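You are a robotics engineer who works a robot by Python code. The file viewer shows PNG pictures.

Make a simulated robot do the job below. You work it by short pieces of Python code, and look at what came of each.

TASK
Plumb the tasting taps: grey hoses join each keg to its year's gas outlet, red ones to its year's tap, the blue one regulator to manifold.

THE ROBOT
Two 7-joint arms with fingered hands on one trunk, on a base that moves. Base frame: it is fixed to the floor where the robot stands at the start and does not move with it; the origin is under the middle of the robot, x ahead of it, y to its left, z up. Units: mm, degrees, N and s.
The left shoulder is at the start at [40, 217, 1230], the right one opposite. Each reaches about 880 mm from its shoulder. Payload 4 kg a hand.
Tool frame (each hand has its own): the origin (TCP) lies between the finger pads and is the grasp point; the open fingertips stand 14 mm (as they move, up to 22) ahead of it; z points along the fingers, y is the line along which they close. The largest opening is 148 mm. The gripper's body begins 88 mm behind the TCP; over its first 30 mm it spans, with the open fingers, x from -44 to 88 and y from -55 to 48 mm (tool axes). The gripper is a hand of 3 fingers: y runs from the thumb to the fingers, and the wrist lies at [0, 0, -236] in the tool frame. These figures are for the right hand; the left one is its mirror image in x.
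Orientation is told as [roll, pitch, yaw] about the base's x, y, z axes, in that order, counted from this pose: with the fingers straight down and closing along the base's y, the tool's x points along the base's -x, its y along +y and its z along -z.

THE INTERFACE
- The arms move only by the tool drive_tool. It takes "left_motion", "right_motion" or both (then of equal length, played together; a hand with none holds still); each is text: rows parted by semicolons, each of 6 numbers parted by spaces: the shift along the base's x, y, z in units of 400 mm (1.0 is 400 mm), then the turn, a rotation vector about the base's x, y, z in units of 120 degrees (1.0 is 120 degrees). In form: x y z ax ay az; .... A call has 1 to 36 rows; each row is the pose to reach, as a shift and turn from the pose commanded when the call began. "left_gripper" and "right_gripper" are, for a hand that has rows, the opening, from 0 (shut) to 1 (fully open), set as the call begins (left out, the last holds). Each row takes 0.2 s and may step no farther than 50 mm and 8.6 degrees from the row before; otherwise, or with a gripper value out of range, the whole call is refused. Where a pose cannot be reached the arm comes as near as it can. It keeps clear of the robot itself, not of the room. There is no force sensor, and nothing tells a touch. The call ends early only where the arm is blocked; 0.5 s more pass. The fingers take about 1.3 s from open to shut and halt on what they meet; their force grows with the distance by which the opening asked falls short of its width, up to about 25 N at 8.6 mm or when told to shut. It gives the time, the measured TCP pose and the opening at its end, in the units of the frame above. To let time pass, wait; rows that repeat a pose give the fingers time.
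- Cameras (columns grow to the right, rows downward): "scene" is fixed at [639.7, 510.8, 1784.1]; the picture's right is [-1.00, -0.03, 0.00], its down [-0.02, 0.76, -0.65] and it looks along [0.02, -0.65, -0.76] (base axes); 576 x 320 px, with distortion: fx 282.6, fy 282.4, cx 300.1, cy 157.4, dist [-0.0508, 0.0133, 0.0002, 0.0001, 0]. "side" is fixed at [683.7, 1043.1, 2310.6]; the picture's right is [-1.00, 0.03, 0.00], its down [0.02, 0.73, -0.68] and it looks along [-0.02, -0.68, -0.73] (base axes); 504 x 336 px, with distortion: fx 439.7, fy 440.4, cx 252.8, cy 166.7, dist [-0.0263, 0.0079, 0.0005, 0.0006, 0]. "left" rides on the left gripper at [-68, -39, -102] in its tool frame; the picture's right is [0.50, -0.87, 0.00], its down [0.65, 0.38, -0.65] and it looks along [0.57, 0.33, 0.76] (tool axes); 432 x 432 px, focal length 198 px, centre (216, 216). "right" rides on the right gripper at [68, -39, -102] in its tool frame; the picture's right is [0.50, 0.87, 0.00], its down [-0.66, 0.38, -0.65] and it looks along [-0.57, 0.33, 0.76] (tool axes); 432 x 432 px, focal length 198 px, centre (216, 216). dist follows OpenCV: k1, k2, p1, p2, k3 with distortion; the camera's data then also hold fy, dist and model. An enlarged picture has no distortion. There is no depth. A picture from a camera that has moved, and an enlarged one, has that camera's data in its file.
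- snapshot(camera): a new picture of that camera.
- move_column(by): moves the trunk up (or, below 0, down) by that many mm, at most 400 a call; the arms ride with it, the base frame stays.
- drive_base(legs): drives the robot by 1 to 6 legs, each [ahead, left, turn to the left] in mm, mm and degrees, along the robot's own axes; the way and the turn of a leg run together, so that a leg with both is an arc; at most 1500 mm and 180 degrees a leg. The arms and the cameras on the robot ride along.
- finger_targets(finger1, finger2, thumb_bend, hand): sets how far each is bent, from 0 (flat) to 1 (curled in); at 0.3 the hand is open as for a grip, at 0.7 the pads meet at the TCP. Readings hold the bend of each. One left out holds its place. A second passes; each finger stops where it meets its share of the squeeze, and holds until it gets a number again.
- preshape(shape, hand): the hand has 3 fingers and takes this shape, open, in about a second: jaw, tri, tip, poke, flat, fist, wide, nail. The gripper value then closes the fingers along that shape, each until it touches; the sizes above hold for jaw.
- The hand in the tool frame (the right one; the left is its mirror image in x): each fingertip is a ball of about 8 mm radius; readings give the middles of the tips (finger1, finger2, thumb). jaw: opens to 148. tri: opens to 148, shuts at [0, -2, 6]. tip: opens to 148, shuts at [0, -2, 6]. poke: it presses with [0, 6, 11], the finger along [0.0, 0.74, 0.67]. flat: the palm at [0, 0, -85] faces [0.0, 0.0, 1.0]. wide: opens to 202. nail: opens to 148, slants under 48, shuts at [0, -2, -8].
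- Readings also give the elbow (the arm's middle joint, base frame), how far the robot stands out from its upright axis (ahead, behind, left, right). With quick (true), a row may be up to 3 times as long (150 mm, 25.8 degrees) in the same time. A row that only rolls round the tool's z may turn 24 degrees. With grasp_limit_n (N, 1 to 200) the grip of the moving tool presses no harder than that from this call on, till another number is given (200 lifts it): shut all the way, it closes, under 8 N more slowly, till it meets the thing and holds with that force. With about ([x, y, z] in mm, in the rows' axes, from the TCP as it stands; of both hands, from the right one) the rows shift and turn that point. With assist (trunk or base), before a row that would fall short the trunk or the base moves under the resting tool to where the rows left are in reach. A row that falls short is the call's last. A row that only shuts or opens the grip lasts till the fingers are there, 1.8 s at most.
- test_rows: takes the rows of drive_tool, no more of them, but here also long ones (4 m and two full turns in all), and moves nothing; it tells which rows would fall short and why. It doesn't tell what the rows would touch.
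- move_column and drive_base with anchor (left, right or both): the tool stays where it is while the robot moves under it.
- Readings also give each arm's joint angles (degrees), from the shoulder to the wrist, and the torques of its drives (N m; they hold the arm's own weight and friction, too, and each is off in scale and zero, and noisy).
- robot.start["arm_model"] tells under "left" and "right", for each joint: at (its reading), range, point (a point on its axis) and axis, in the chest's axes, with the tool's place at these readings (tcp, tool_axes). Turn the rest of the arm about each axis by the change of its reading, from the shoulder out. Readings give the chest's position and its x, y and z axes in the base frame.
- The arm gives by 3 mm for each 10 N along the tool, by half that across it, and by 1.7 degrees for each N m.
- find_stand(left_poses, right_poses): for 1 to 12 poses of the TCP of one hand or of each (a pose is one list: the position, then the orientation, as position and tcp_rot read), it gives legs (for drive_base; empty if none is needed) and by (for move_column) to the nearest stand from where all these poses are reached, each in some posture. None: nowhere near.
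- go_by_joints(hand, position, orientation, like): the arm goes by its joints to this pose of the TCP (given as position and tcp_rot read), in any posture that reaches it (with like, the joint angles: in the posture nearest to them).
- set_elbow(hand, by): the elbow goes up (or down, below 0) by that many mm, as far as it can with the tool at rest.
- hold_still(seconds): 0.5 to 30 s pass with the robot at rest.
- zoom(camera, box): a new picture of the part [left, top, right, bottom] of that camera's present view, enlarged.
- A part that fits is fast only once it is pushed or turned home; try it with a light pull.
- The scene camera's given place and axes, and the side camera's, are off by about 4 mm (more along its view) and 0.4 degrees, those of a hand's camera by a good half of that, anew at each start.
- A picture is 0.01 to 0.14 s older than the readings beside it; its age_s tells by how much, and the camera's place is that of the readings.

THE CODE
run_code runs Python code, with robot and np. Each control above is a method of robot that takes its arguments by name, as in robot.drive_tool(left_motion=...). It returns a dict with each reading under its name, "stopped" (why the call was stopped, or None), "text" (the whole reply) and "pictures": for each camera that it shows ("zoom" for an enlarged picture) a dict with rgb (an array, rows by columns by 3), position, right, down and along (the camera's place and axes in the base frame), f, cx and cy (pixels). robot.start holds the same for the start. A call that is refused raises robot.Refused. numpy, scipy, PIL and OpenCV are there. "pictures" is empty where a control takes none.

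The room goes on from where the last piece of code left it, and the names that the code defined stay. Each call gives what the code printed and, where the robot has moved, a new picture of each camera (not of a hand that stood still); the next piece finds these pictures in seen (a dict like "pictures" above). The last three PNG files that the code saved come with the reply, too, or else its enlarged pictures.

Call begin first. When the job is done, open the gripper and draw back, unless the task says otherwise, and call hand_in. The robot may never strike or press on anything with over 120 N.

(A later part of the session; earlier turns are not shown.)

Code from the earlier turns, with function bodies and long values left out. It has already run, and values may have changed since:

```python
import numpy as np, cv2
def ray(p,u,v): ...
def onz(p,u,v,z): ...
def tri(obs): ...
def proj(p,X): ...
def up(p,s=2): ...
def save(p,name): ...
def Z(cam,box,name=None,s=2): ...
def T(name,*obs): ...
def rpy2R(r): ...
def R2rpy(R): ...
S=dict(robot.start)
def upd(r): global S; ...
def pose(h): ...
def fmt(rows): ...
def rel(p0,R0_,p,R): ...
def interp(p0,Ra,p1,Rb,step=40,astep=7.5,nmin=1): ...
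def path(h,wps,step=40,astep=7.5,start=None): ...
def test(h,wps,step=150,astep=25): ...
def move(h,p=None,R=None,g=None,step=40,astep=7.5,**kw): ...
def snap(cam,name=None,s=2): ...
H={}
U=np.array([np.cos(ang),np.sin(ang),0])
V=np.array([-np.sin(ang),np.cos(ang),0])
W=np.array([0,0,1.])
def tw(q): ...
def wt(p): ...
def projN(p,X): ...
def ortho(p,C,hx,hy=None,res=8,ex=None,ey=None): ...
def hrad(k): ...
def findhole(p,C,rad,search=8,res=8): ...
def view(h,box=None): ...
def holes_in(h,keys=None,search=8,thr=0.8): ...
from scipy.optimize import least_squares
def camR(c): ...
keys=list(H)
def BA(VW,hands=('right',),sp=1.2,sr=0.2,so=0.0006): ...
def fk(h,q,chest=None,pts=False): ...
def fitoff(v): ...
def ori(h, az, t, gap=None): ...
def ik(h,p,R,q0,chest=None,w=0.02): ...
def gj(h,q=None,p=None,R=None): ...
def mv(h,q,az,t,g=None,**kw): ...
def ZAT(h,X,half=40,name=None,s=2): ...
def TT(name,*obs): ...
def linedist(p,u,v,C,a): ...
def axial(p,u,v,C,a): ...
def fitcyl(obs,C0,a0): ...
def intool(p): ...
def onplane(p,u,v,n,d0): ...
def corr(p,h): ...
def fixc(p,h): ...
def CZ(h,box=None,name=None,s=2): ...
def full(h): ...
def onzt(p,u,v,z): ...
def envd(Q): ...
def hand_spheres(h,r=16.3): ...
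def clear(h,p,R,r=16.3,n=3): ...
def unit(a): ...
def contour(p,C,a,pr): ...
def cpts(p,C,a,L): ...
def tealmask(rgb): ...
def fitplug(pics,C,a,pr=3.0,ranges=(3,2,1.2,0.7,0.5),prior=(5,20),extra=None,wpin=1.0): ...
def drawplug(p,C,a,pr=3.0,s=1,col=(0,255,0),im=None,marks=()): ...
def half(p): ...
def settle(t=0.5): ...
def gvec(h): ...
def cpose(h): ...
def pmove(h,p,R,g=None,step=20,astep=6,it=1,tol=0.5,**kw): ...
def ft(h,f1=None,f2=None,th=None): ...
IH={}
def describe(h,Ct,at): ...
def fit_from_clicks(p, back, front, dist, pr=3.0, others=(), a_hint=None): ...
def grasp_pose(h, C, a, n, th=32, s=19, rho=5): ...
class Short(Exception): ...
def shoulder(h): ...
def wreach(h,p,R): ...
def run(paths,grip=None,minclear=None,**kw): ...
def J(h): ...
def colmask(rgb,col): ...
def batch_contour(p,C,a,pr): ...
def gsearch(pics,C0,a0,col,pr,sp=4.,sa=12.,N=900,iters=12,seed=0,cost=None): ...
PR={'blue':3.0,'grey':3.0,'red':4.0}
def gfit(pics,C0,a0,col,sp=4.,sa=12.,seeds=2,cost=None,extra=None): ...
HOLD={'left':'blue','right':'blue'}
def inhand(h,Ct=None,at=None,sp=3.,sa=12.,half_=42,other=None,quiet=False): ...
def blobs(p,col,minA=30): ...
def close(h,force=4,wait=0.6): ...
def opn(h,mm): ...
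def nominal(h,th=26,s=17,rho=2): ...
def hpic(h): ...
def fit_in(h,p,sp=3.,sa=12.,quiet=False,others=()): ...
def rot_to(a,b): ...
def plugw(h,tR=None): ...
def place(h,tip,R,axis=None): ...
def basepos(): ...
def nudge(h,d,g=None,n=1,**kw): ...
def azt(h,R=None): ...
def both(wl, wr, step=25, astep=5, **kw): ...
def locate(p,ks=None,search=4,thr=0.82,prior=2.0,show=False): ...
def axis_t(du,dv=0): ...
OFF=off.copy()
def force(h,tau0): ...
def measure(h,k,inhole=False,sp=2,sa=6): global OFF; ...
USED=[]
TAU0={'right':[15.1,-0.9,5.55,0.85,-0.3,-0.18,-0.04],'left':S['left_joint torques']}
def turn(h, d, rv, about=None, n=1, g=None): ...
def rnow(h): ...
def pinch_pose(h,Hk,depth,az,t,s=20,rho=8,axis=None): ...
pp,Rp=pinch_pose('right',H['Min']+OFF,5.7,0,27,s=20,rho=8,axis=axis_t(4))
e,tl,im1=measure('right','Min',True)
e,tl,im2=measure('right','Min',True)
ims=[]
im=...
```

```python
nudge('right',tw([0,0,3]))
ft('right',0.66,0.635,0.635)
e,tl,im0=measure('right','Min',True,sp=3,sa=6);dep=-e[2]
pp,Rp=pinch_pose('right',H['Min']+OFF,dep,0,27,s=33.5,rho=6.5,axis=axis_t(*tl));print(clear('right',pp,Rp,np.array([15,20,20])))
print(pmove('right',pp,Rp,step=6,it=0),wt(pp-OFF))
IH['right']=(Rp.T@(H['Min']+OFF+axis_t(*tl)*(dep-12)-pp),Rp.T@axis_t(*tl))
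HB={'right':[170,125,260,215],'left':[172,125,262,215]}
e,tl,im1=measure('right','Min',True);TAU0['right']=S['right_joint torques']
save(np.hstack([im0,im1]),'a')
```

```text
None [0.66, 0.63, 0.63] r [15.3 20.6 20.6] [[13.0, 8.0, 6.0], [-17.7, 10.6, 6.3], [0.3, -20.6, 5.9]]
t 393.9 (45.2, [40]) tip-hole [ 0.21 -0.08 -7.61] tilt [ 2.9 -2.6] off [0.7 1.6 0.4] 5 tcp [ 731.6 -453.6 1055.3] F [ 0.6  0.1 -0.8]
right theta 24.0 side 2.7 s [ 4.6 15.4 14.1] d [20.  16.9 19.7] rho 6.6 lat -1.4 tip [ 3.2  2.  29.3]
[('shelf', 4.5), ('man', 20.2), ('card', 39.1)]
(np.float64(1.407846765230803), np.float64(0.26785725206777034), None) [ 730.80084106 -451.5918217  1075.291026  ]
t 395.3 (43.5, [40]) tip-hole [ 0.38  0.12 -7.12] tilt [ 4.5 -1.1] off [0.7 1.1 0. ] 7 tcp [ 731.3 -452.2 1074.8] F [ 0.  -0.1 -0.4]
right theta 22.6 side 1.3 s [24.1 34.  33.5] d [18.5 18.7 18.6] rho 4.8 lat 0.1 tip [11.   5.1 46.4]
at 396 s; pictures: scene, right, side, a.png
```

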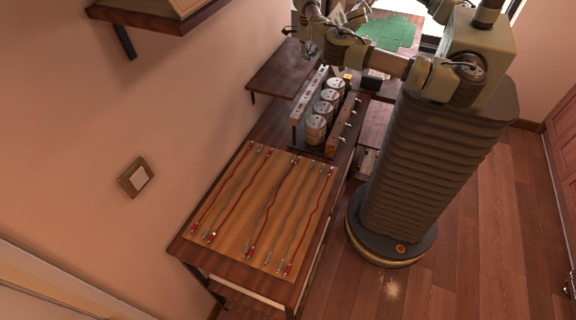

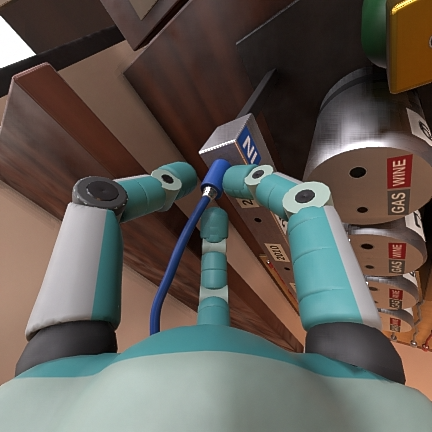

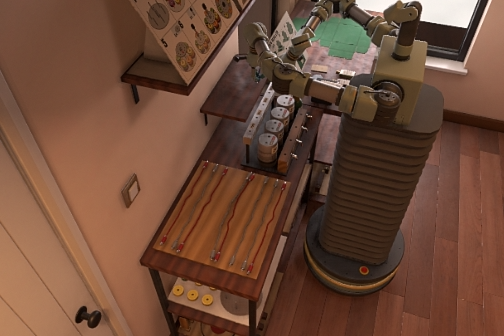

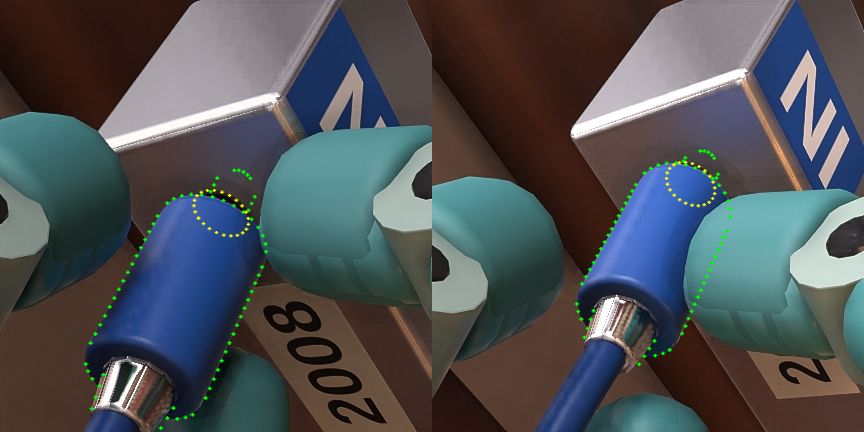

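```python
r=nudge('right',[0,0,0],grasp_limit_n=25)
ft('right',0.67,0.665,0.665);ft('right',None,0.685,0.685)
ims=[]
for d in([0,0,-0.01],[1.5,-0.5,-4],[0,0,-4],[0,0,-4]):
    nudge('right',tw(d));e,tl,im=measure('right','Min',True);ims.append(im);print(S['right_fingertips'])
    if force('right',TAU0['right'])[2]>22:break
save(np.hstack(ims),'a')
```

```text
None [0.67, 0.66, 0.66] r [13.4 16.7 15.1] [[11.6, 6.7, 6.0], [-13.8, 9.4, 6.4], [0.2, -15.1, 6.0]]
None [0.67, 0.68, 0.68] r [13.4 11.6 11.5] [[11.6, 6.7, 6.0], [-9.5, 6.6, 4.3], [0.4, -11.5, 5.9]]
t 402.7 (30.0, [24]) tip-hole [ 0.33 -0.11 -7.18] tilt [ 3.5 -2.3] off [ 0.8  1.1 -0.2] 7 tcp [ 730.8 -452.2 1075.6] F [-0.3  0.5  1.9]
right theta 23.6 side 2.5 s [25.4 33.  32.3] d [17.7 10.3 10.9] rho 5.9 lat -0.6 tip [11.1  4.9 47.3]
[[11.6, 6.7, 6.0], [-9.9, 6.9, 6.3], [-0.2, -12.0, 6.5]]
t 405.9 (27.8, [18]) tip-hole [ 0.3   0.01 -6.98] tilt [ 3.2 -1.3] off [ 0.6 -0.9  0.5] 6 tcp [ 732.8 -452.5 1073.7] F [ 0.3 -0.1  5.5]
right theta 24.1 side 1.5 s [23.1 32.3 30.4] d [15.9  9.9 10.6] rho 4.0 lat -0.1 tip [11.9  5.7 44.5]
[[11.6, 6.7, 6.0], [-10.5, 5.4, 5.1], [-0.2, -12.0, 6.5]]
t 409.0 (27.1, [19]) tip-hole [ 0.29 -0.05 -8.2 ] tilt [ 3.1 -2.1] off [ 1.5 -0.6  1. ] 6 tcp [ 733.2 -453.2 1070.8] F [-0.2 -0.7  7.4]
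right theta 24.3 side 2.2 s [21.3 31.2 30.2] d [15.7 11.8 11. ] rho 3.8 lat -1.3 tip [11.2  6.2 42.8]
[[11.6, 6.7, 6.0], [-12.0, 8.2, 4.6], [0.0, -11.1, 4.4]]
t 412.1 (28.3, [24]) tip-hole [-0.48  0.25 -9.75] tilt [-2.8  1.5] off [ 0.2 -0.5 -0.4] 7 tcp [ 732.9 -451.6 1069.9] F [-0.9  0.7 11.9]
right theta 30.5 side -1.5 s [20.1 29.9 30.7] d [18.7 10.1 10.8] rho 8.2 lat 2.6 tip [12.6  5.6 43.1]
[[11.6, 6.7, 6.0], [-10.9, 2.4, 7.1], [0.3, -15.2, 6.3]]
at 412 s; pictures: scene, right, side, a.png
```

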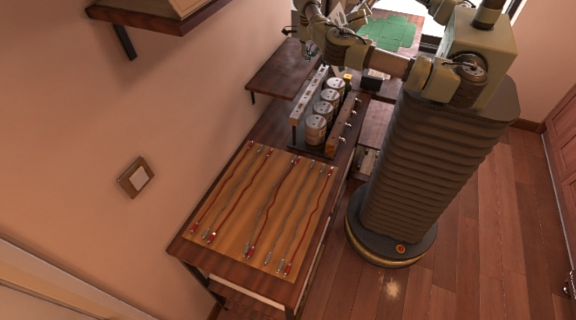

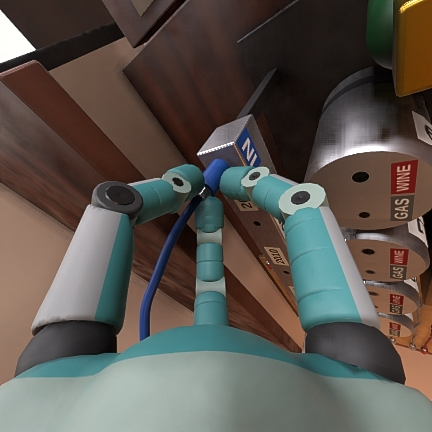

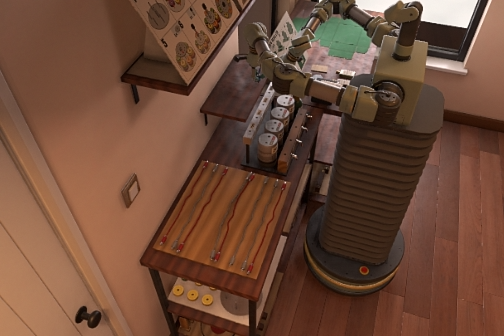

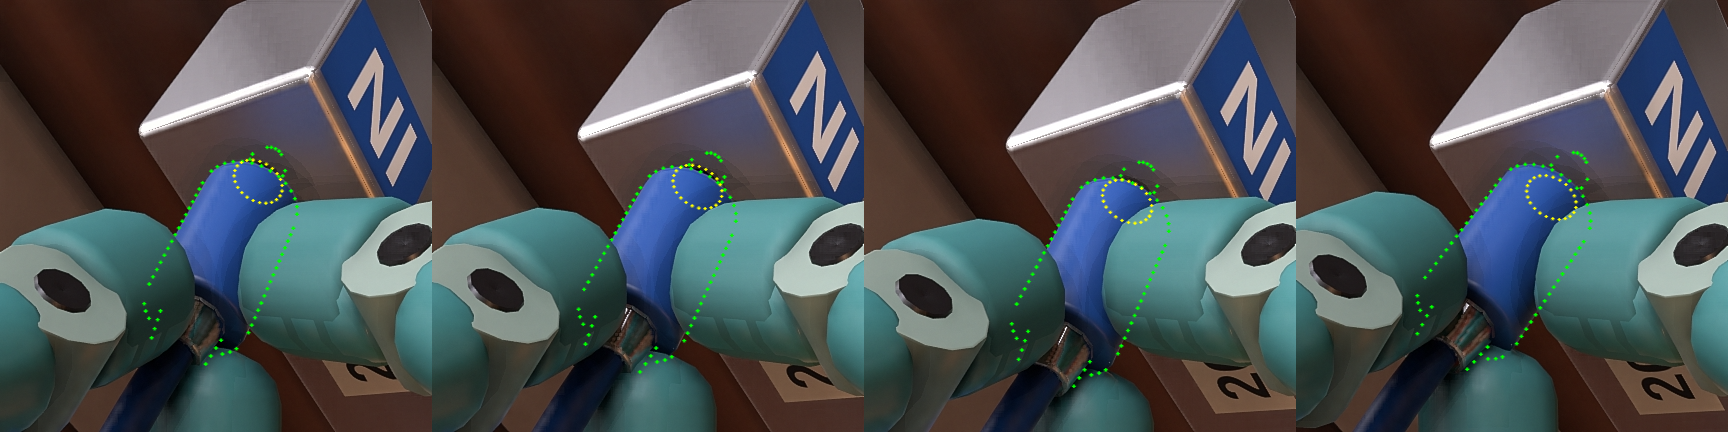

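```python
ims=[]
for d in([0,0,-3],[0,0,-3],[0,0,-3]):
    nudge('right',tw(d));e,tl,im=measure('right','Min',True);ims.append(im);print(S['right_fingertips'])
    if force('right',TAU0['right'])[2]>20:break
save(np.hstack(ims),'a')
```

```text
t 415.5 (29.1, [22]) tip-hole [ -0.28  -0.08 -12.36] tilt [-1.1 -0.5] off [-0.3 -0.7  1.4] 6 tcp [ 733.2 -451.2 1067.9] F [-0.4 -0.7 14.7]
right theta 29.0 side 0.5 s [21.3 31.3 28.8] d [17.6  9.1 10.4] rho 6.6 lat 1.9 tip [13.4  5.2 43.6]
[[11.6, 6.7, 6.0], [-8.6, 3.3, 5.3], [0.5, -13.8, 8.3]]
t 418.8 (27.8, [22]) tip-hole [ -0.55  -0.04 -11.03] tilt [-2.2 -1.5] off [ 1.1 -0.3  0.1] 6 tcp [ 734.7 -451.3 1066.7] F [ 0.6 -2.7 17.3]
right theta 30.2 side 1.6 s [18.5 28.3 28. ] d [16.2 11.1 12. ] rho 5.3 lat 1.1 tip [13.9  5.5 40.4]
[[11.6, 6.7, 6.0], [-10.5, 5.5, 6.4], [0.9, -14.5, 6.1]]
t 422.0 (12.8, [10]) tip-hole [  0.42  -0.39 -22.95] tilt [ 1.  -0.8] off [0.2 0.6 1.1] 4 tcp [ 735.4 -455.4 1056.2] F [ 5.7 -6.1  5. ]
right theta 26.5 side 1.0 s [20.8 28.  30. ] d [15.  15.6 11.3] rho 3.2 lat -2.2 tip [12.   8.7 42. ]
[[11.6, 6.7, 6.0], [-14.2, 11.8, 8.1], [0.0, -10.3, 4.8]]
at 422 s; pictures: scene, right, side, a.png
```

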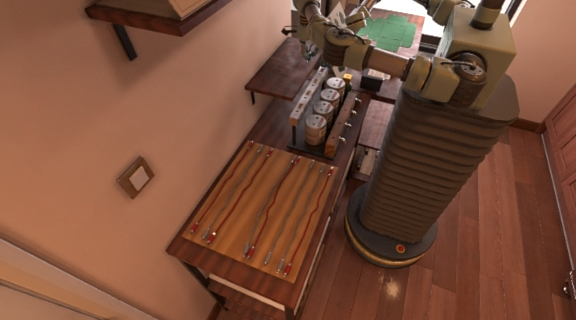

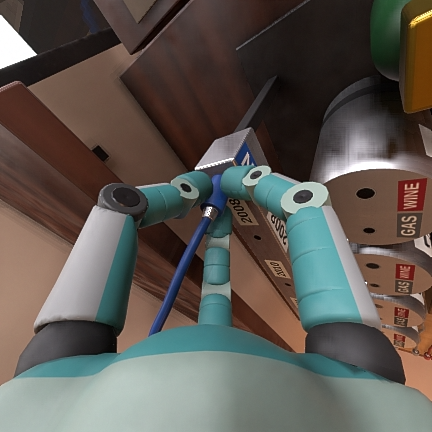

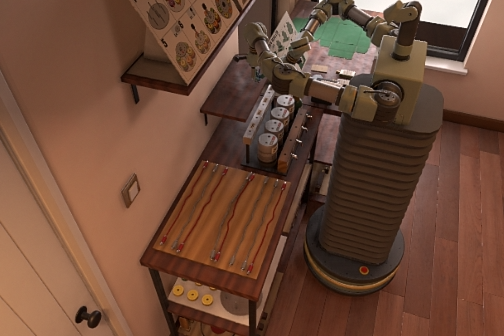

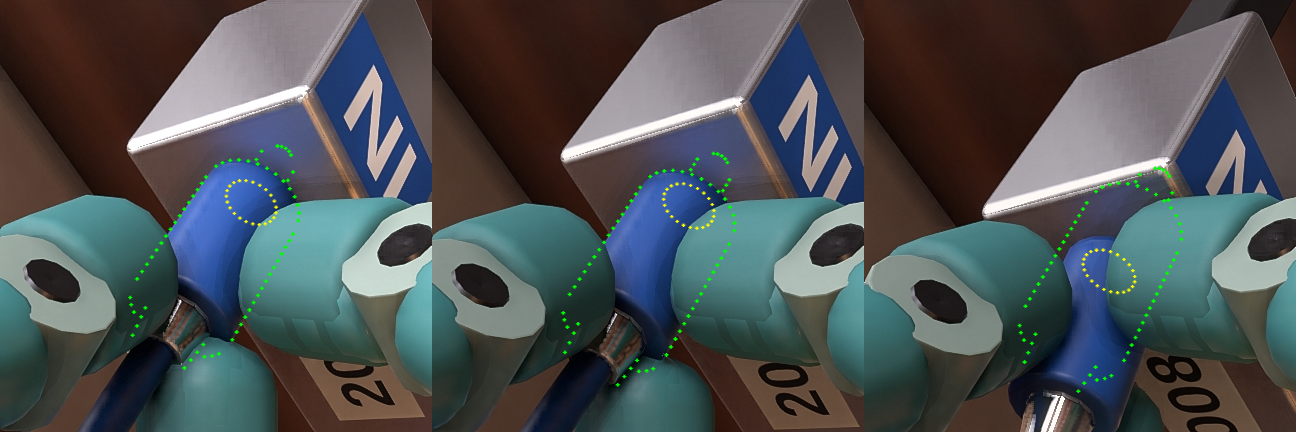

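```python
def set_seated(h,k,depth=12):
    t,R=cpose(h);IH[h]=(R.T@(H[k]+OFF+W*(12-depth)-t),R.T@-W)
nudge('right',tw([2,-2,3]));set_seated('right','Min');HB={'right':[170,133,260,223],'left':[172,133,262,223]}
e,tl,im0=measure('right','Min',True,sa=3)
nudge('right',tw([0,0,5]));set_seated('right','Min');e,tl,im1=measure('right','Min',True,sa=3)
ft('right',0.64,0.62,0.62);set_seated('right','Min');e,tl,im2=measure('right','Min',True,sa=3)
save(np.hstack([im0,im1,im2]),'a')
```

```text
t 425.1 (24.9, [11]) tip-hole [  1.52  -0.85 -11.07] tilt [ 8.1 -4.7] off [0.2 0.5 0.5] 3 tcp [ 736.3 -457.5 1057.1] F [ 4.5 -5.6  1.1]
right theta 19.1 side 4.7 s [ 9.8 17.7 18.5] d [14.9 14.3 12.7] rho -0.2 lat -5.7 tip [ 6.4  7.6 32.4]
t 425.9 (21.7, [7]) tip-hole [  1.49  -1.12 -10.75] tilt [ 8.  -6.1] off [ 1.   1.6 -0. ] 4 tcp [ 736.1 -458.3 1058.3] F [ 5.5 -4.6 -6.5]
right theta 19.0 side 5.9 s [10.6 17.8 19. ] d [15.5 14.6 13. ] rho -0.2 lat -6.9 tip [ 6.3  8.2 33.3]
None [0.64, 0.62, 0.62] r [19.4 22.2 23.2] [[17.1, 9.1, 6.7], [-19.1, 11.3, 5.6], [0.6, -23.2, 5.5]]
t 427.4 (42.8, [41]) tip-hole [  0.4   -0.18 -11.27] tilt [ 3.  -2.5] off [0.8 0.  1.2] 5 tcp [ 734.2 -454.5 1062. ] F [-0.3  0.   0.5]
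right theta 24.3 side 2.5 s [12.4 26.7 25.1] d [20.5 18.  24.1] rho 3.2 lat -2.5 tip [ 8.9  6.3 37.4]
at 427 s; pictures: scene, right, side, a.png
```

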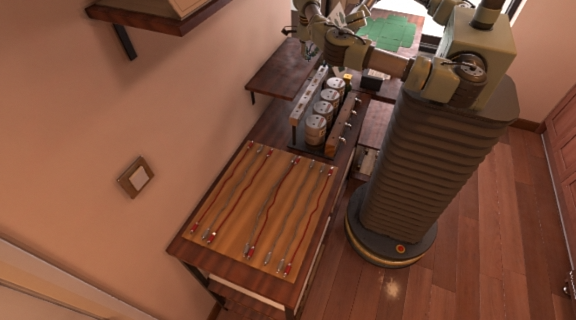

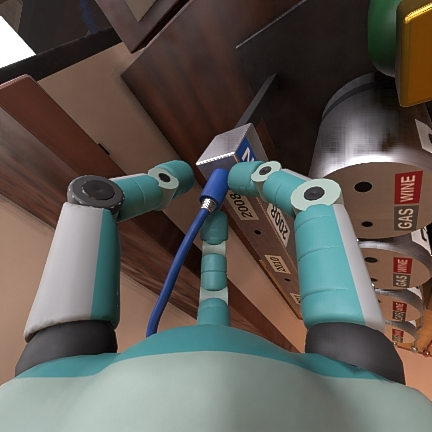

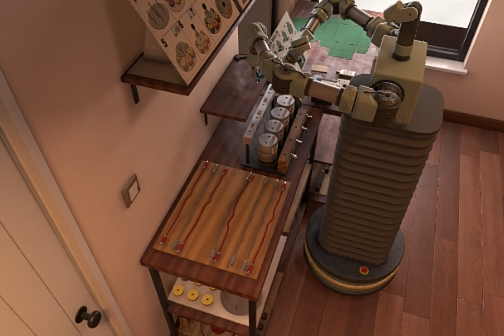

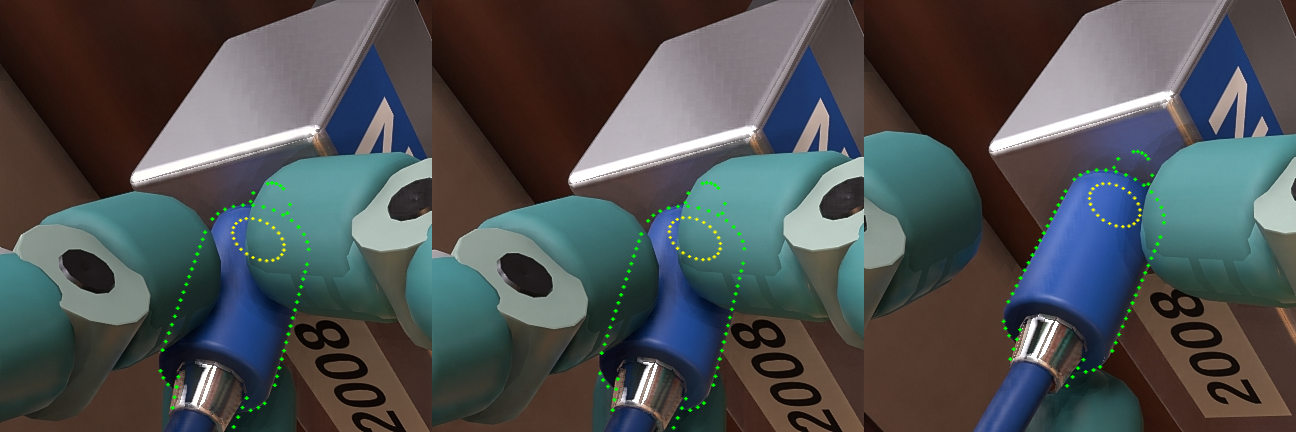

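```python
USED.append('Min')
t,R=cpose('right')
run({'right':path('right',[(t+tw([-25,0,5]),R),(t+tw([-70,0,40]),R)],12)},grip={'right':36/148})
mv('right',[640,-520,1120],40,45,g=0.6);settle(0.5)
z1=ZAT('right',H['Min']+W*15,36,'a');fr=CZ('right',[60,20,380,340],None);OFF,_=locate(fr,[k for k in keys if k not in USED],show=True)
Hk=H['Min']+OFF;C,a_,n=gfit([half(z1)],Hk,-W,'blue',2,5,cost=lambda C,a:(np.cross(Hk-C,a)**2).sum(1)/0.5**2*.7,extra=lambda C,a:np.cross(Hk-C,a)/0.15);print(wt(C-Hk),wt(a_),n)
save(fit_in('left',hpic('left')),'b')
```

```text
{'T2': [1.8, 0.0], 'T1': [2.0, 0.2], 'K3w': [1.9, -0.1], 'K3g': [1.9, 0.2], 'K2w': [2.3, 0.2], 'K2g': [2.2, 0.6], 'K1w': [2.0, 0.9], 'K1g': [2.5, 1.1], 'K0w': [2.4, 1.4], 'K0g': [2.2, 1.4], 'M3': [2.4, 0.4], 'M2': [2.5, 1.0], 'M1': [2.8, 1.0]} off [ 1.92 -0.6   0.48]
[-0.42814141  0.30539479  0.57189188] [ 0.07165816 -0.03167027 -0.99692633] (52.3, [31])
(28.0, [18]) left theta 11.2 side -2.3 s [17.7 22.4 21.3] d [13.  14.  12.6] rho -1.1 lat 0.2 tip [-6.7  2.6 36.4]
at 433 s; pictures: scene, right, side, a.png, b.png
```

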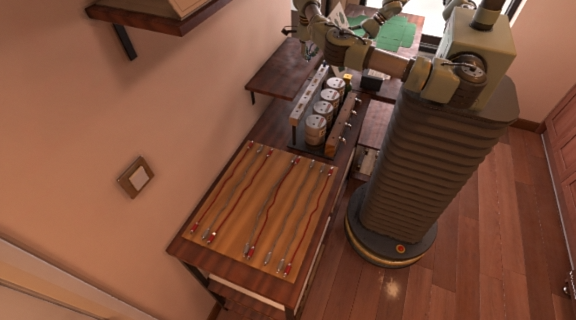

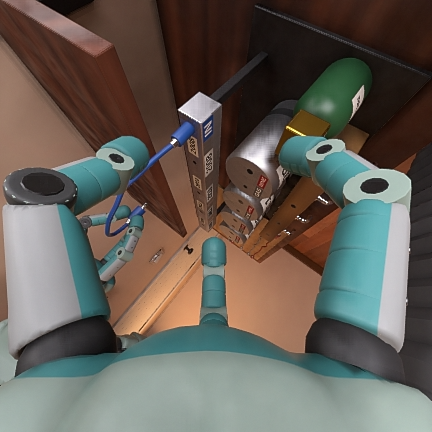

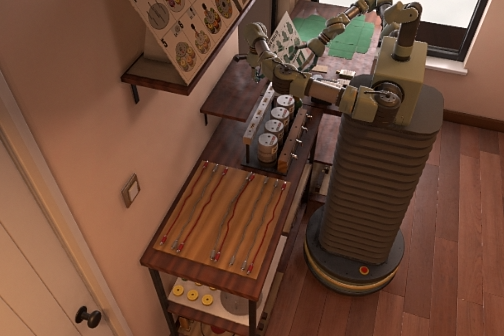

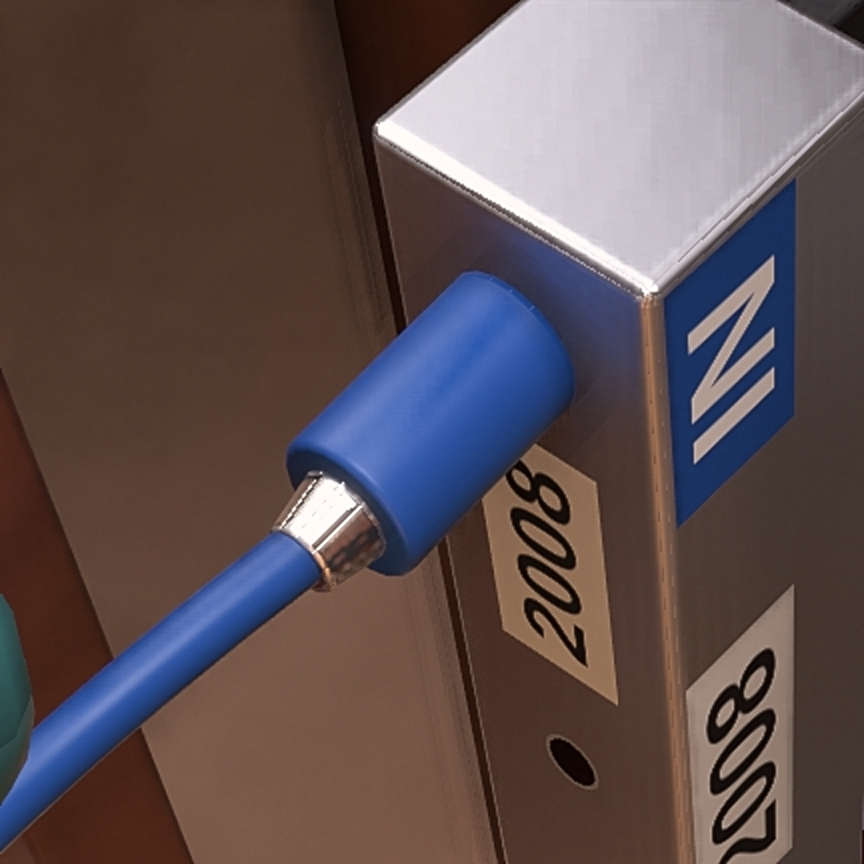

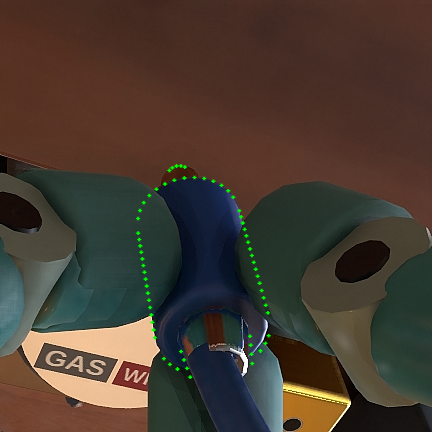

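```python
pr_=tw([570,-620,1090]);Rr=ori('right',30,40);print(clear('right',pr_,Rr,50))
run({'right':path('right',[(tw([590,-590,1130]),Rr),(pr_,Rr)],30,6)})
p3,R3=place('left',H['R']+tw([-3,0,10]),ori('left',-10,12),-W);print(clear('left',p3,R3),wreach('left',p3,R3))
cpose('left')
run({'left':path('left',[(tw([720,-340,1150]),ori('left',-75,12)),(tw([640,-395,1110]),ori('left',-35,12)),(p3+W*30,R3),(p3,R3)],18,6)},verbose=True)
TAU0['left']=S['left_joint torques'];HB={'right':[170,133,260,223],'left':[172,133,262,223]}
e,tl,im=measure('left','R');z2=ZAT('right',H['R']+W*20,40,None,s=1)
t,R=cpose('left');C,a_=t+R@IH['left'][0],R@IH['left'][1]
save(np.hstack([im,drawplug(z2,C,a_,marks=[H['R']])]),'a')
```

```text
[('card', 49.9), ('box2', 84.8), ('reg', 127.3)]
[('reg', 29.7), ('keg3', 39.6), ('bottle', 59.7)] 522.8425946979122
left at [ 620.4 -466.9 1045. ] err 4.7 mm 0.4 deg gap 12.7 J [81, -11, -88, 85, -145, 109, 111]
t 439.4 (31.3, [18]) tip-hole [-5.18 -0.48  4.76] tilt [ 2.  -0.8] off [ 1.9 -0.6  0.5] 1 tcp [ 618.6 -467.1 1045.3] F [0. 0. 0.]
left theta 8.8 side -2.1 s [19.6 23.6 21.7] d [13.4 13.4 13.4] rho -0.7 lat 1.0 tip [-5.   2.7 38.1]
at 439 s; pictures: scene, right, left, side, a.png
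```

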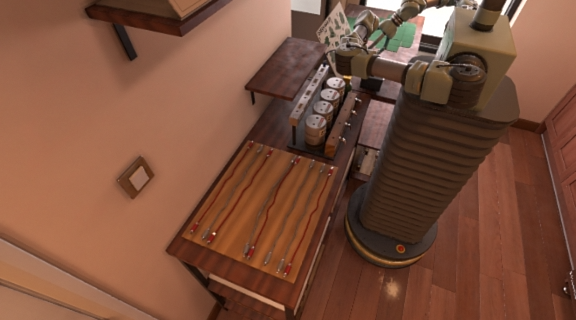

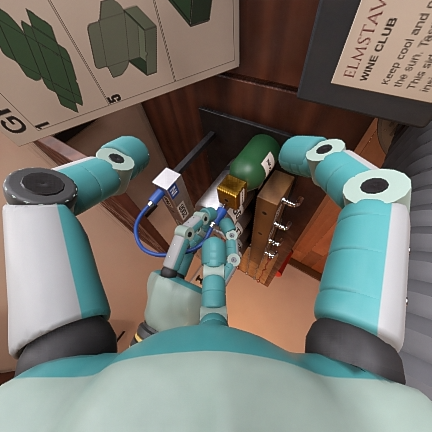

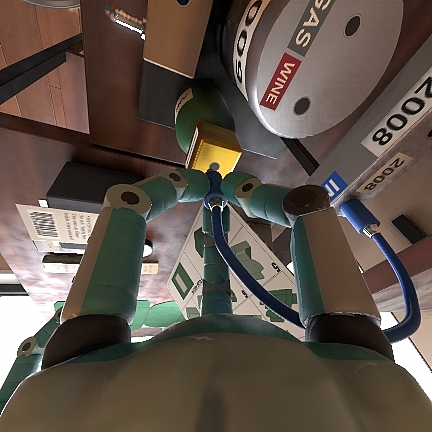

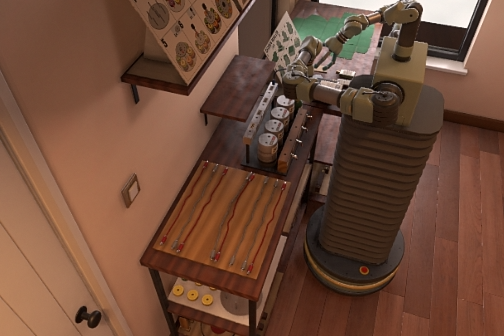

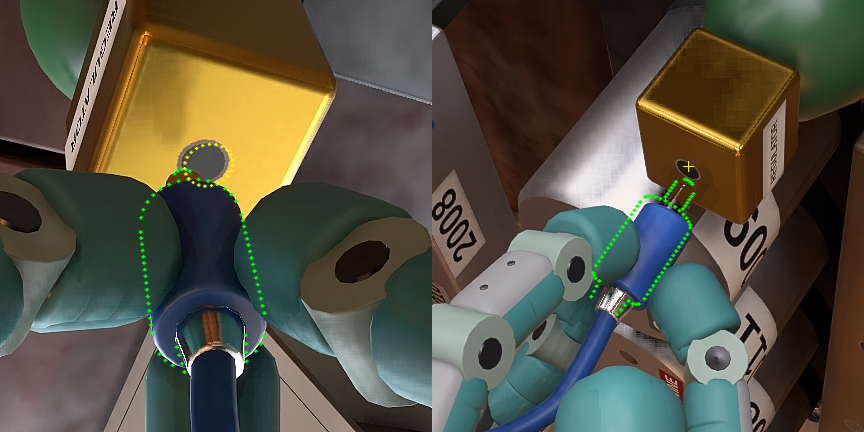

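```python
def plugmask(p,C,a,pr,grow=1.0):
    m=np.zeros(p['rgb'].shape[:2],np.uint8);b1=unit(np.cross(a,[.3,.5,.8]));b2=np.cross(a,b1);ph=np.linspace(0,2*np.pi,20)[:,None];ring=np.cos(ph)*b1+np.sin(ph)*b2
    for s0,s1,r in((0,-26,8),(0,12,pr),(-26,-45,5)):
        X=np.vstack([C+s*a+(r+grow)*ring for s in(s0,s1+(grow*.5 if s1>0 else 0))]);cv2.fillConvexPoly(m,cv2.convexHull(projN(p,X).astype(np.int32)),1)
    return m
def findhole(p,C,rad,search=8,res=8,mask=None):
    im,X=ortho(p,C,search+rad+2.5,res=res);g=np.log(im.astype(np.float32).sum(2)+30)
    uv=projN(p,X).astype(np.float32);M=np.ones(p['rgb'].shape[:2],np.float32) if mask is None else (1-mask).astype(np.float32)
    M=(cv2.remap(M,uv[...,0],uv[...,1],cv2.INTER_LINEAR,borderValue=0)>.99).astype(np.float32);g=(g-g.mean())*M
    n=int((rad+2.2)*res);yy,xx=np.mgrid[-n:n+1,-n:n+1]/res;rr=np.hypot(xx,yy)
    m=(rr<rad+2.2).astype(np.float32);t=np.clip((rr-rad)/0.5,-1,1).astype(np.float32)*m;cc=lambda a,b:cv2.matchTemplate(a,b,cv2.TM_CCORR)
    N=np.maximum(cc(M,m),1);st=cc(M,t);stt=cc(M,t*t);sg=cc(g,m);sgg=cc(g*g,m);sgt=cc(g,t)
    sc=(sgt-sg*st/N)/np.sqrt(np.maximum(stt-st*st/N,1e-3)*(np.maximum(sgg-sg*sg/N,0)+N*.03**2))
    inner=cc(M,(rr<rad).astype(np.float32))/(rr<rad).sum();sc=np.where((N>.45*m.sum())&(inner>.35),sc,0)
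    j,i=np.unravel_index(np.argmax(sc),sc.shape)
    if min(j,i,sc.shape[0]-1-j,sc.shape[1]-1-i)==0:return X[j+n,i+n],0.,im
    return X[j+n,i+n],float(sc[j,i]),im
def hrad(k): return 4.6 if k[0]=='T' or k[-1]=='w' else 3.6
def locate2(pics,masks,skip=(),prior=1.5,show=False,o0=None):
    obs=[];o0=np.zeros(3) if o0 is None else o0
    for p,mk in zip(pics,masks):
        hh,ww=p['rgb'].shape[:2]
        for k in keys:
            if k in USED or k in skip or any(o[0]==k for o in obs):continue
            dist=(H[k]-p['position'])@p['along']
            if dist<40 or dist>330:continue
            u=proj(p,H[k])
            if not(4<u[0]<ww-4 and 4<u[1]<hh-4):continue
            X,sc,_=findhole(p,H[k],hrad(k),3.5,res=6,mask=mk)
            if sc>.85:obs.append((k,X,p))
    def f(x):
        r=[]
        for k,X,p in obs:
            d=unit(X-p['position']);e=H[k]+x-p['position'];r+=list((e-(e@d)*d)/(0.05+60/p['f']*np.linalg.norm(e)/300+0.0012*np.linalg.norm(H[k]-p['tcp'][0])))
        return np.r_[r,(x-o0)/prior]
    s=least_squares(f,o0,loss='soft_l1')
    if show:print({k:wt(X-H[k])[:2].round(1).tolist() for k,X,p in obs})
    return s.x,[o[0] for o in obs]
def occl(p,C,a,col,grow=1.):
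    sc=p['f']/((C-p['position'])@p['along']);return np.maximum(cv2.dilate(tealmask(p['rgb']),np.ones((int(sc*.8)|1,)*2,np.uint8)),plugmask(p,C,a,PR[col],grow))
def shifted(p,off): q=dict(p);q['position']=p['position']-off;return q
def measure(h,k,inhole=False,sp=2,sa=6,other=None,show=False):
    global OFF
    p=hpic(h);fr=CZ(h,[40,0,392,352],None,s=1);Ct,at=IH[h];t,R=p['tcp'];col=HOLD[h];C0,a0=t+R@Ct,R@at
    if other:p2=ZAT(other,C0-6*a0,36,None,s=1);fr2=CZ(other,[40,0,392,352],None,s=1)
    OFF,ks=locate2([p,fr],[occl(p,C0,a0,col,1.5),occl(fr,C0,a0,col,1.5)],skip=[k] if inhole else [],show=show)
    pics=[p];Hk=H[k]+OFF;cost=extra=None
    if other:
        o2,ks2=locate2([p2,fr2],[occl(p2,C0,a0,col,2),occl(fr2,C0,a0,col,2)],skip=[k] if inhole else [],show=show)
        if len(ks2):pics.append(shifted(p2,o2-OFF))
    if inhole:
        cost=lambda C,a:(np.cross(Hk-C,a)**2).sum(1)/0.5**2*.7
        extra=lambda C,a:np.cross(Hk-C,a)/0.15
    C,a,n=gfit(pics,C0,a0,col,sp,sa,seeds=2,cost=cost,extra=extra)
    IH[h]=(R.T@(C-t),R.T@a);e=wt(C+12*a-Hk);aw=wt(a);tl=np.degrees(np.arctan2(aw[:2],-aw[2]))
    print('t %.0f'%S['t'],n,'tip-hole',e.round(1),'tilt',tl.round(1),'off',wt(OFF).round(1),len(ks),k in ks,'tcp',wt(t-OFF).round(1),'F',force(h,TAU0[h]));describe(h,*IH[h])
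    ims=[];ph=np.linspace(0,2*np.pi,24)[:-1]
    for q in pics:
        im=drawplug(q,C,a,PR[col])
        for u in projN(q,Hk+hrad(k)*(np.cos(ph)[:,None]*U+np.sin(ph)[:,None]*V)):cv2.circle(im,(int(u[0]*8),int(u[1]*8)),8,(255,0,255),-1,cv2.LINE_AA,3)
        ims.append(im)
    return e,tl,np.hstack(ims)
e,tl,im=measure('left','R',other='right',show=True)
nudge('left',tw(np.array([0,0,2.5])-e));e,tl,im2=measure('left','R',other='right',show=True)
save(np.hstack([im,im2]),'a')
```

```text
{'R': [1.2, 0.0], 'K3w': [0.8, -0.2], 'K3g': [1.0, -0.2]}
{}
t 439 (32.4, [18]) tip-hole [-4.1 -1.3  4.8] tilt [ 2.2 -0.6] off [ 1.2 -0.2 -0.3] 3 True tcp [ 619.3 -467.5 1046.1] F [0. 0. 0.]
left theta 8.7 side -2.3 s [20.4 24.4 22.5] d [13.8 12.8 13.7] rho -0.4 lat 1.5 tip [-4.6  2.9 38.9]
{'K3w': [-0.3, 0.7], 'K3g': [0.0, 0.8]}
{}
t 440 (32.3, [18]) tip-hole [ 0.6 -0.5  1. ] tilt [1.8 0.8] off [-0.3  0.7  0.2] 2 False tcp [ 623.7 -466.4 1043.1] F [-0.1  0.1 -0.1]
left theta 9.3 side -3.6 s [21.  25.5 23.1] d [14.6 11.5 14.3] rho 0.3 lat 2.5 tip [-4.3  2.9 39.8]
at 440 s; pictures: scene, left, side, a.png
```

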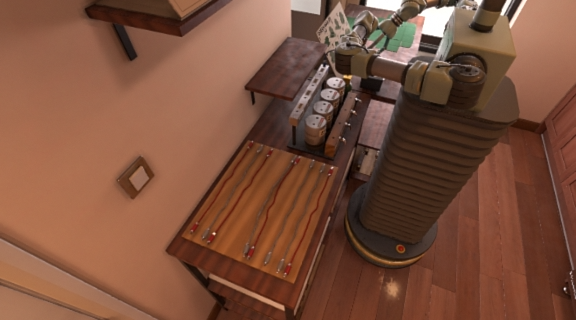

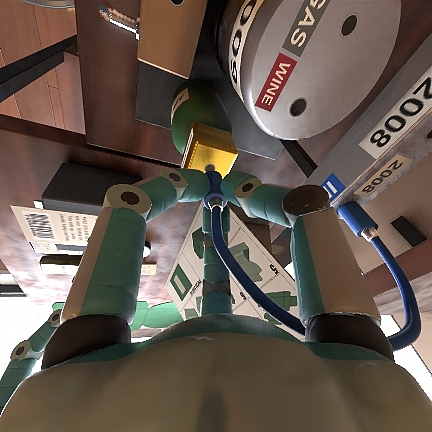

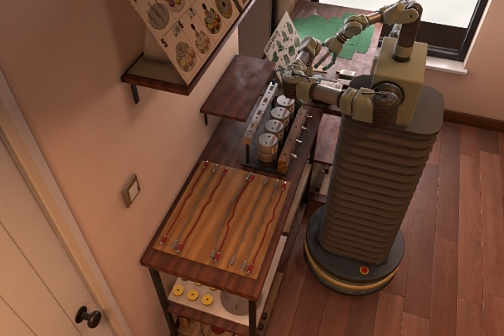

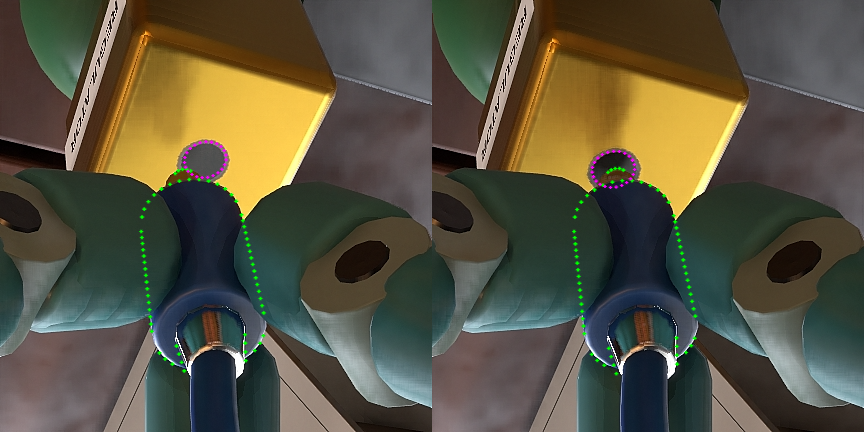

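```python
z2=ZAT('right',H['R']+W*12,30,None,s=1);ims=[z2['rgb']]
for d in([-0.2,0.3,-4],[0,0,-4],[0,0,-4]):
    nudge('left',tw(d));e,tl,im=measure('left','R',True);ims.append(im)
save(np.hstack(ims),'a')
```

```text
t 441 (31.6, [19]) tip-hole [ 0.   0.2 -2.8] tilt [-0.6  2.8] off [-0.6  0.6 -0.5] 2 False tcp [ 623.7 -465.8 1040.2] F [-0.1  0.5  0.8]
left theta 12.1 side -5.2 s [21.1 27.  23.9] d [15.8  9.9 14.9] rho 1.4 lat 3.6 tip [-5.   3.3 40.6]
t 442 (28.0, [19]) tip-hole [ 0.2 -0.  -3.8] tilt [ 0.6 -1.3] off [ 0.6 -0.2  0.2] 2 False tcp [ 624.5 -465.3 1037.2] F [ 0.2 -0.3  1.7]
left theta 10.2 side -1.4 s [19.7 24.1 22.1] d [14.  12.3 13.4] rho -0.3 lat 1.9 tip [-4.8  4.  38.5]
t 443 (28.4, [17]) tip-hole [ 0.3 -0.2 -5.1] tilt [ 2.2 -1.8] off [ 0.7 -0.3  0.8] 2 False tcp [ 624.1 -465.9 1035.1] F [-0.1  1.4  5.6]
left theta 8.5 side -1.3 s [19.3 21.7 22. ] d [13.4 11.7 13.1] rho -0.8 lat 1.3 tip [-4.5  3.3 37.8]
at 443 s; pictures: scene, left, side, a.png
```

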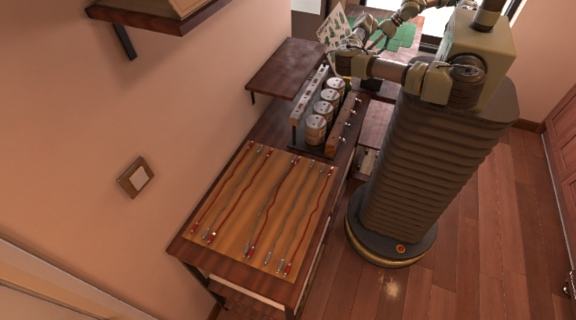

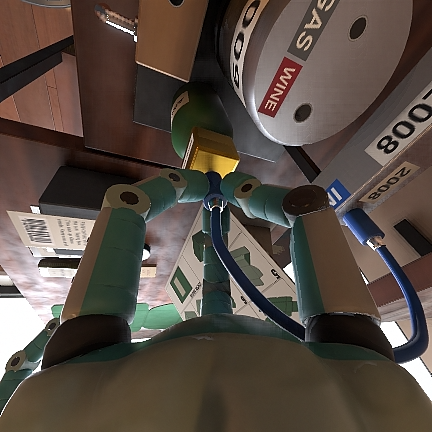

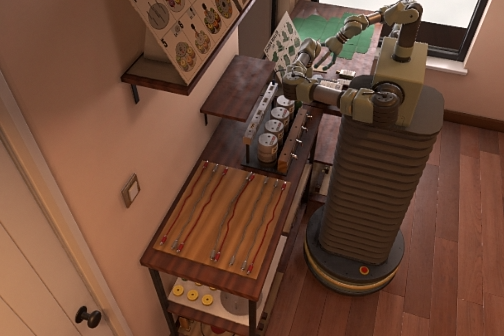

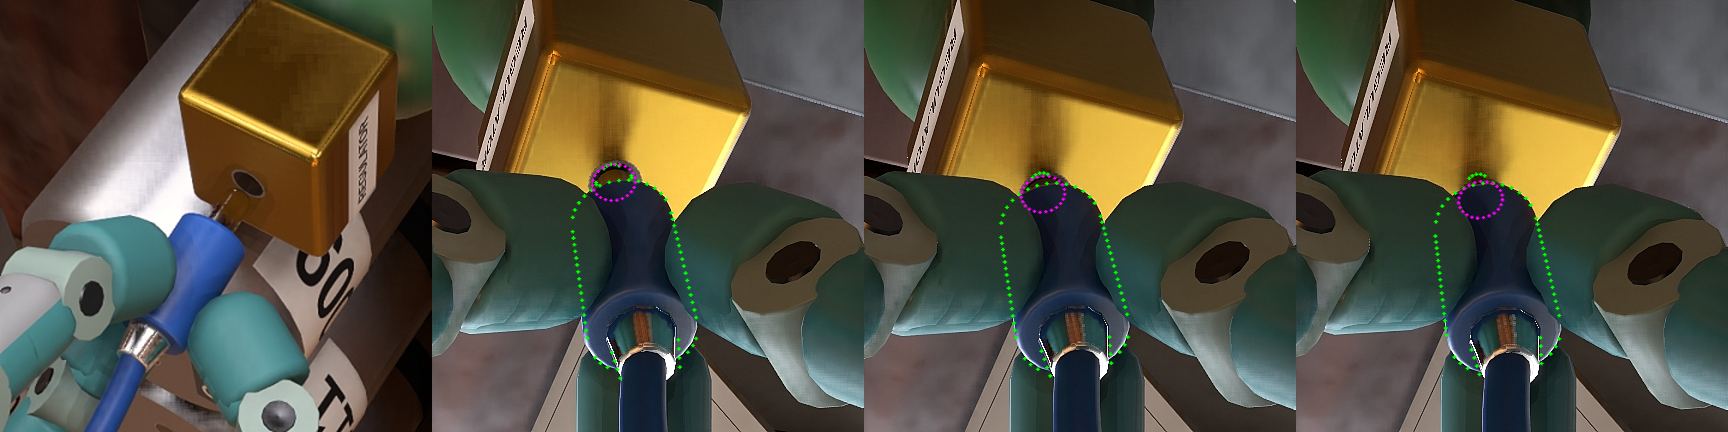

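```python
close('left',25,0);ims=[]
for d in([0,0,-4],[0,0,-4],[0,0,-4],[0,0,-4]):
    nudge('left',tw(d));e,tl,im=measure('left','R',True);ims.append(ZAT('right',H['R']+W*12,30,None,s=1)['rgb'])
    if force('left',TAU0['left'])[2]>18:break
save(np.hstack(ims),'a')
```

```text
gap 13.0 [[-12.2, 7.1, 4.8], [10.8, 6.9, 5.1], [0.2, -11.6, 5.1]]
t 444 (26.9, [18]) tip-hole [ 0.5 -0.  -6.8] tilt [ 3.6 -0.7] off [0.6 1.3 0.1] 2 False tcp [ 624.2 -466.3 1032.4] F [-0.2  1.   8.9]
left theta 7.5 side -2.6 s [19.3 21.3 20.4] d [12.8 12.  13.6] rho -1.3 lat 1.6 tip [-4.6  2.8 36.8]
t 445 (27.3, [16]) tip-hole [ 0.4  0.1 -8. ] tilt [3.  0.6] off [-0.   0.2 -0.3] 2 False tcp [ 624.1 -466.1 1031. ] F [ 0.1  1.2 14.2]
left theta 8.2 side -3.9 s [19.  21.4 20.1] d [13.3 11.5 14. ] rho -0.9 lat 2.2 tip [-4.6  2.8 36.6]
t 446 (26.9, [17]) tip-hole [  0.7  -0.3 -11.9] tilt [ 3.2 -1.4] off [ 1.5  0.7 -0.3] 2 False tcp [ 624.5 -466.6 1026.6] F [ 0.8  1.2 13.3]
left theta 7.8 side -1.7 s [18.6 20.5 19.9] d [12.7 12.7 13.2] rho -1.4 lat 1.1 tip [-4.6  2.9 36. ]
t 447 (26.8, [15]) tip-hole [  0.6  -0.2 -12.1] tilt [ 3.2 -0.8] off [ 0.3 -0.2  0.1] 2 False tcp [ 624.3 -467.  1025.9] F [ 1.3  1.8 19.4]
left theta 8.0 side -2.2 s [17.4 20.  19.3] d [12.7 12.7 13. ] rho -1.2 lat 1.0 tip [-4.7  2.5 35.5]
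at 447 s; pictures: scene, left, side, a.png
```

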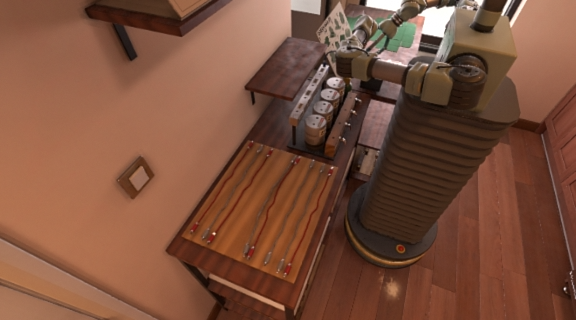

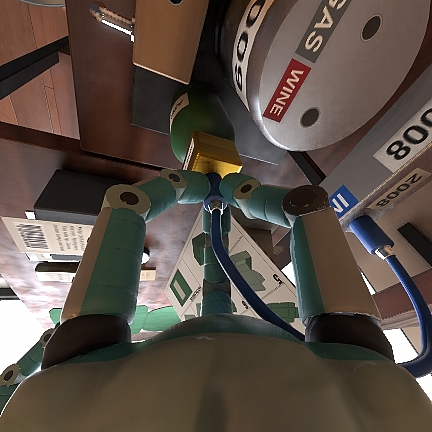

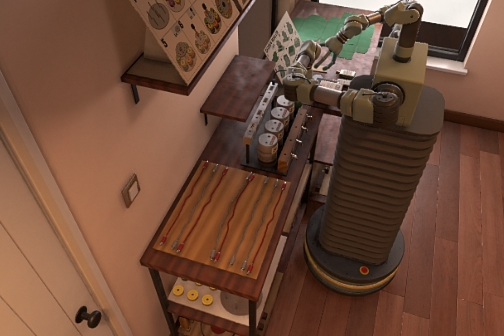

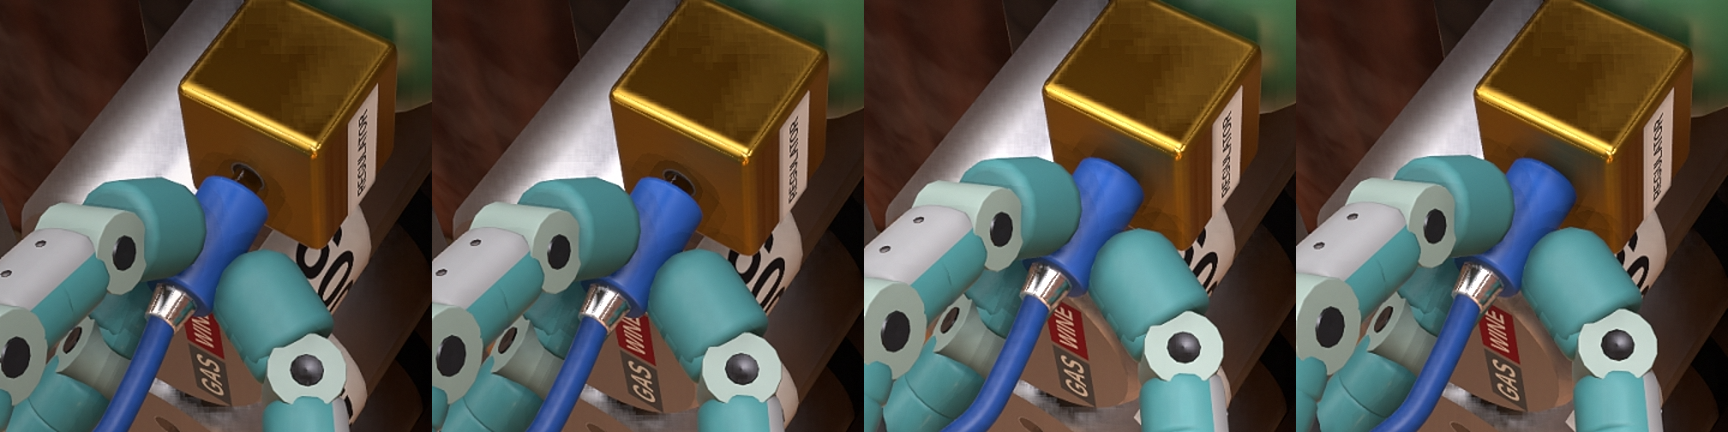

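```python
nudge('left',tw([0,0,12]),n=2);print(force('left',TAU0['left']))
nudge('left',tw([0,0,5]));e,tl,im=measure('left','R',True)
nudge('left',tw([0,0,-4]));opn('left',36);USED.append('R')
t,R=cpose('left')
run({'left':path('left',[(t+tw([-30,0,8]),R),(t+tw([-70,10,60]),R)],12)})
z2=CZ('right',[110,130,290,310],'a')
```

```text
[ 1.9 -2.1 -3.5]
t 448 (27.0, [18]) tip-hole [  0.5   0.1 -10.9] tilt [2.4 0.1] off [ 1.   0.3 -0.1] 2 False tcp [ 624.6 -466.7 1029.1] F [  0.8  -1.3 -11.2]
left theta 8.5 side -2.8 s [20.  22.2 21.2] d [12.7 12.3 13.4] rho -1.1 lat 1.5 tip [-5.1  2.9 37.4]
at 453 s; pictures: scene, left, side, a.png
```

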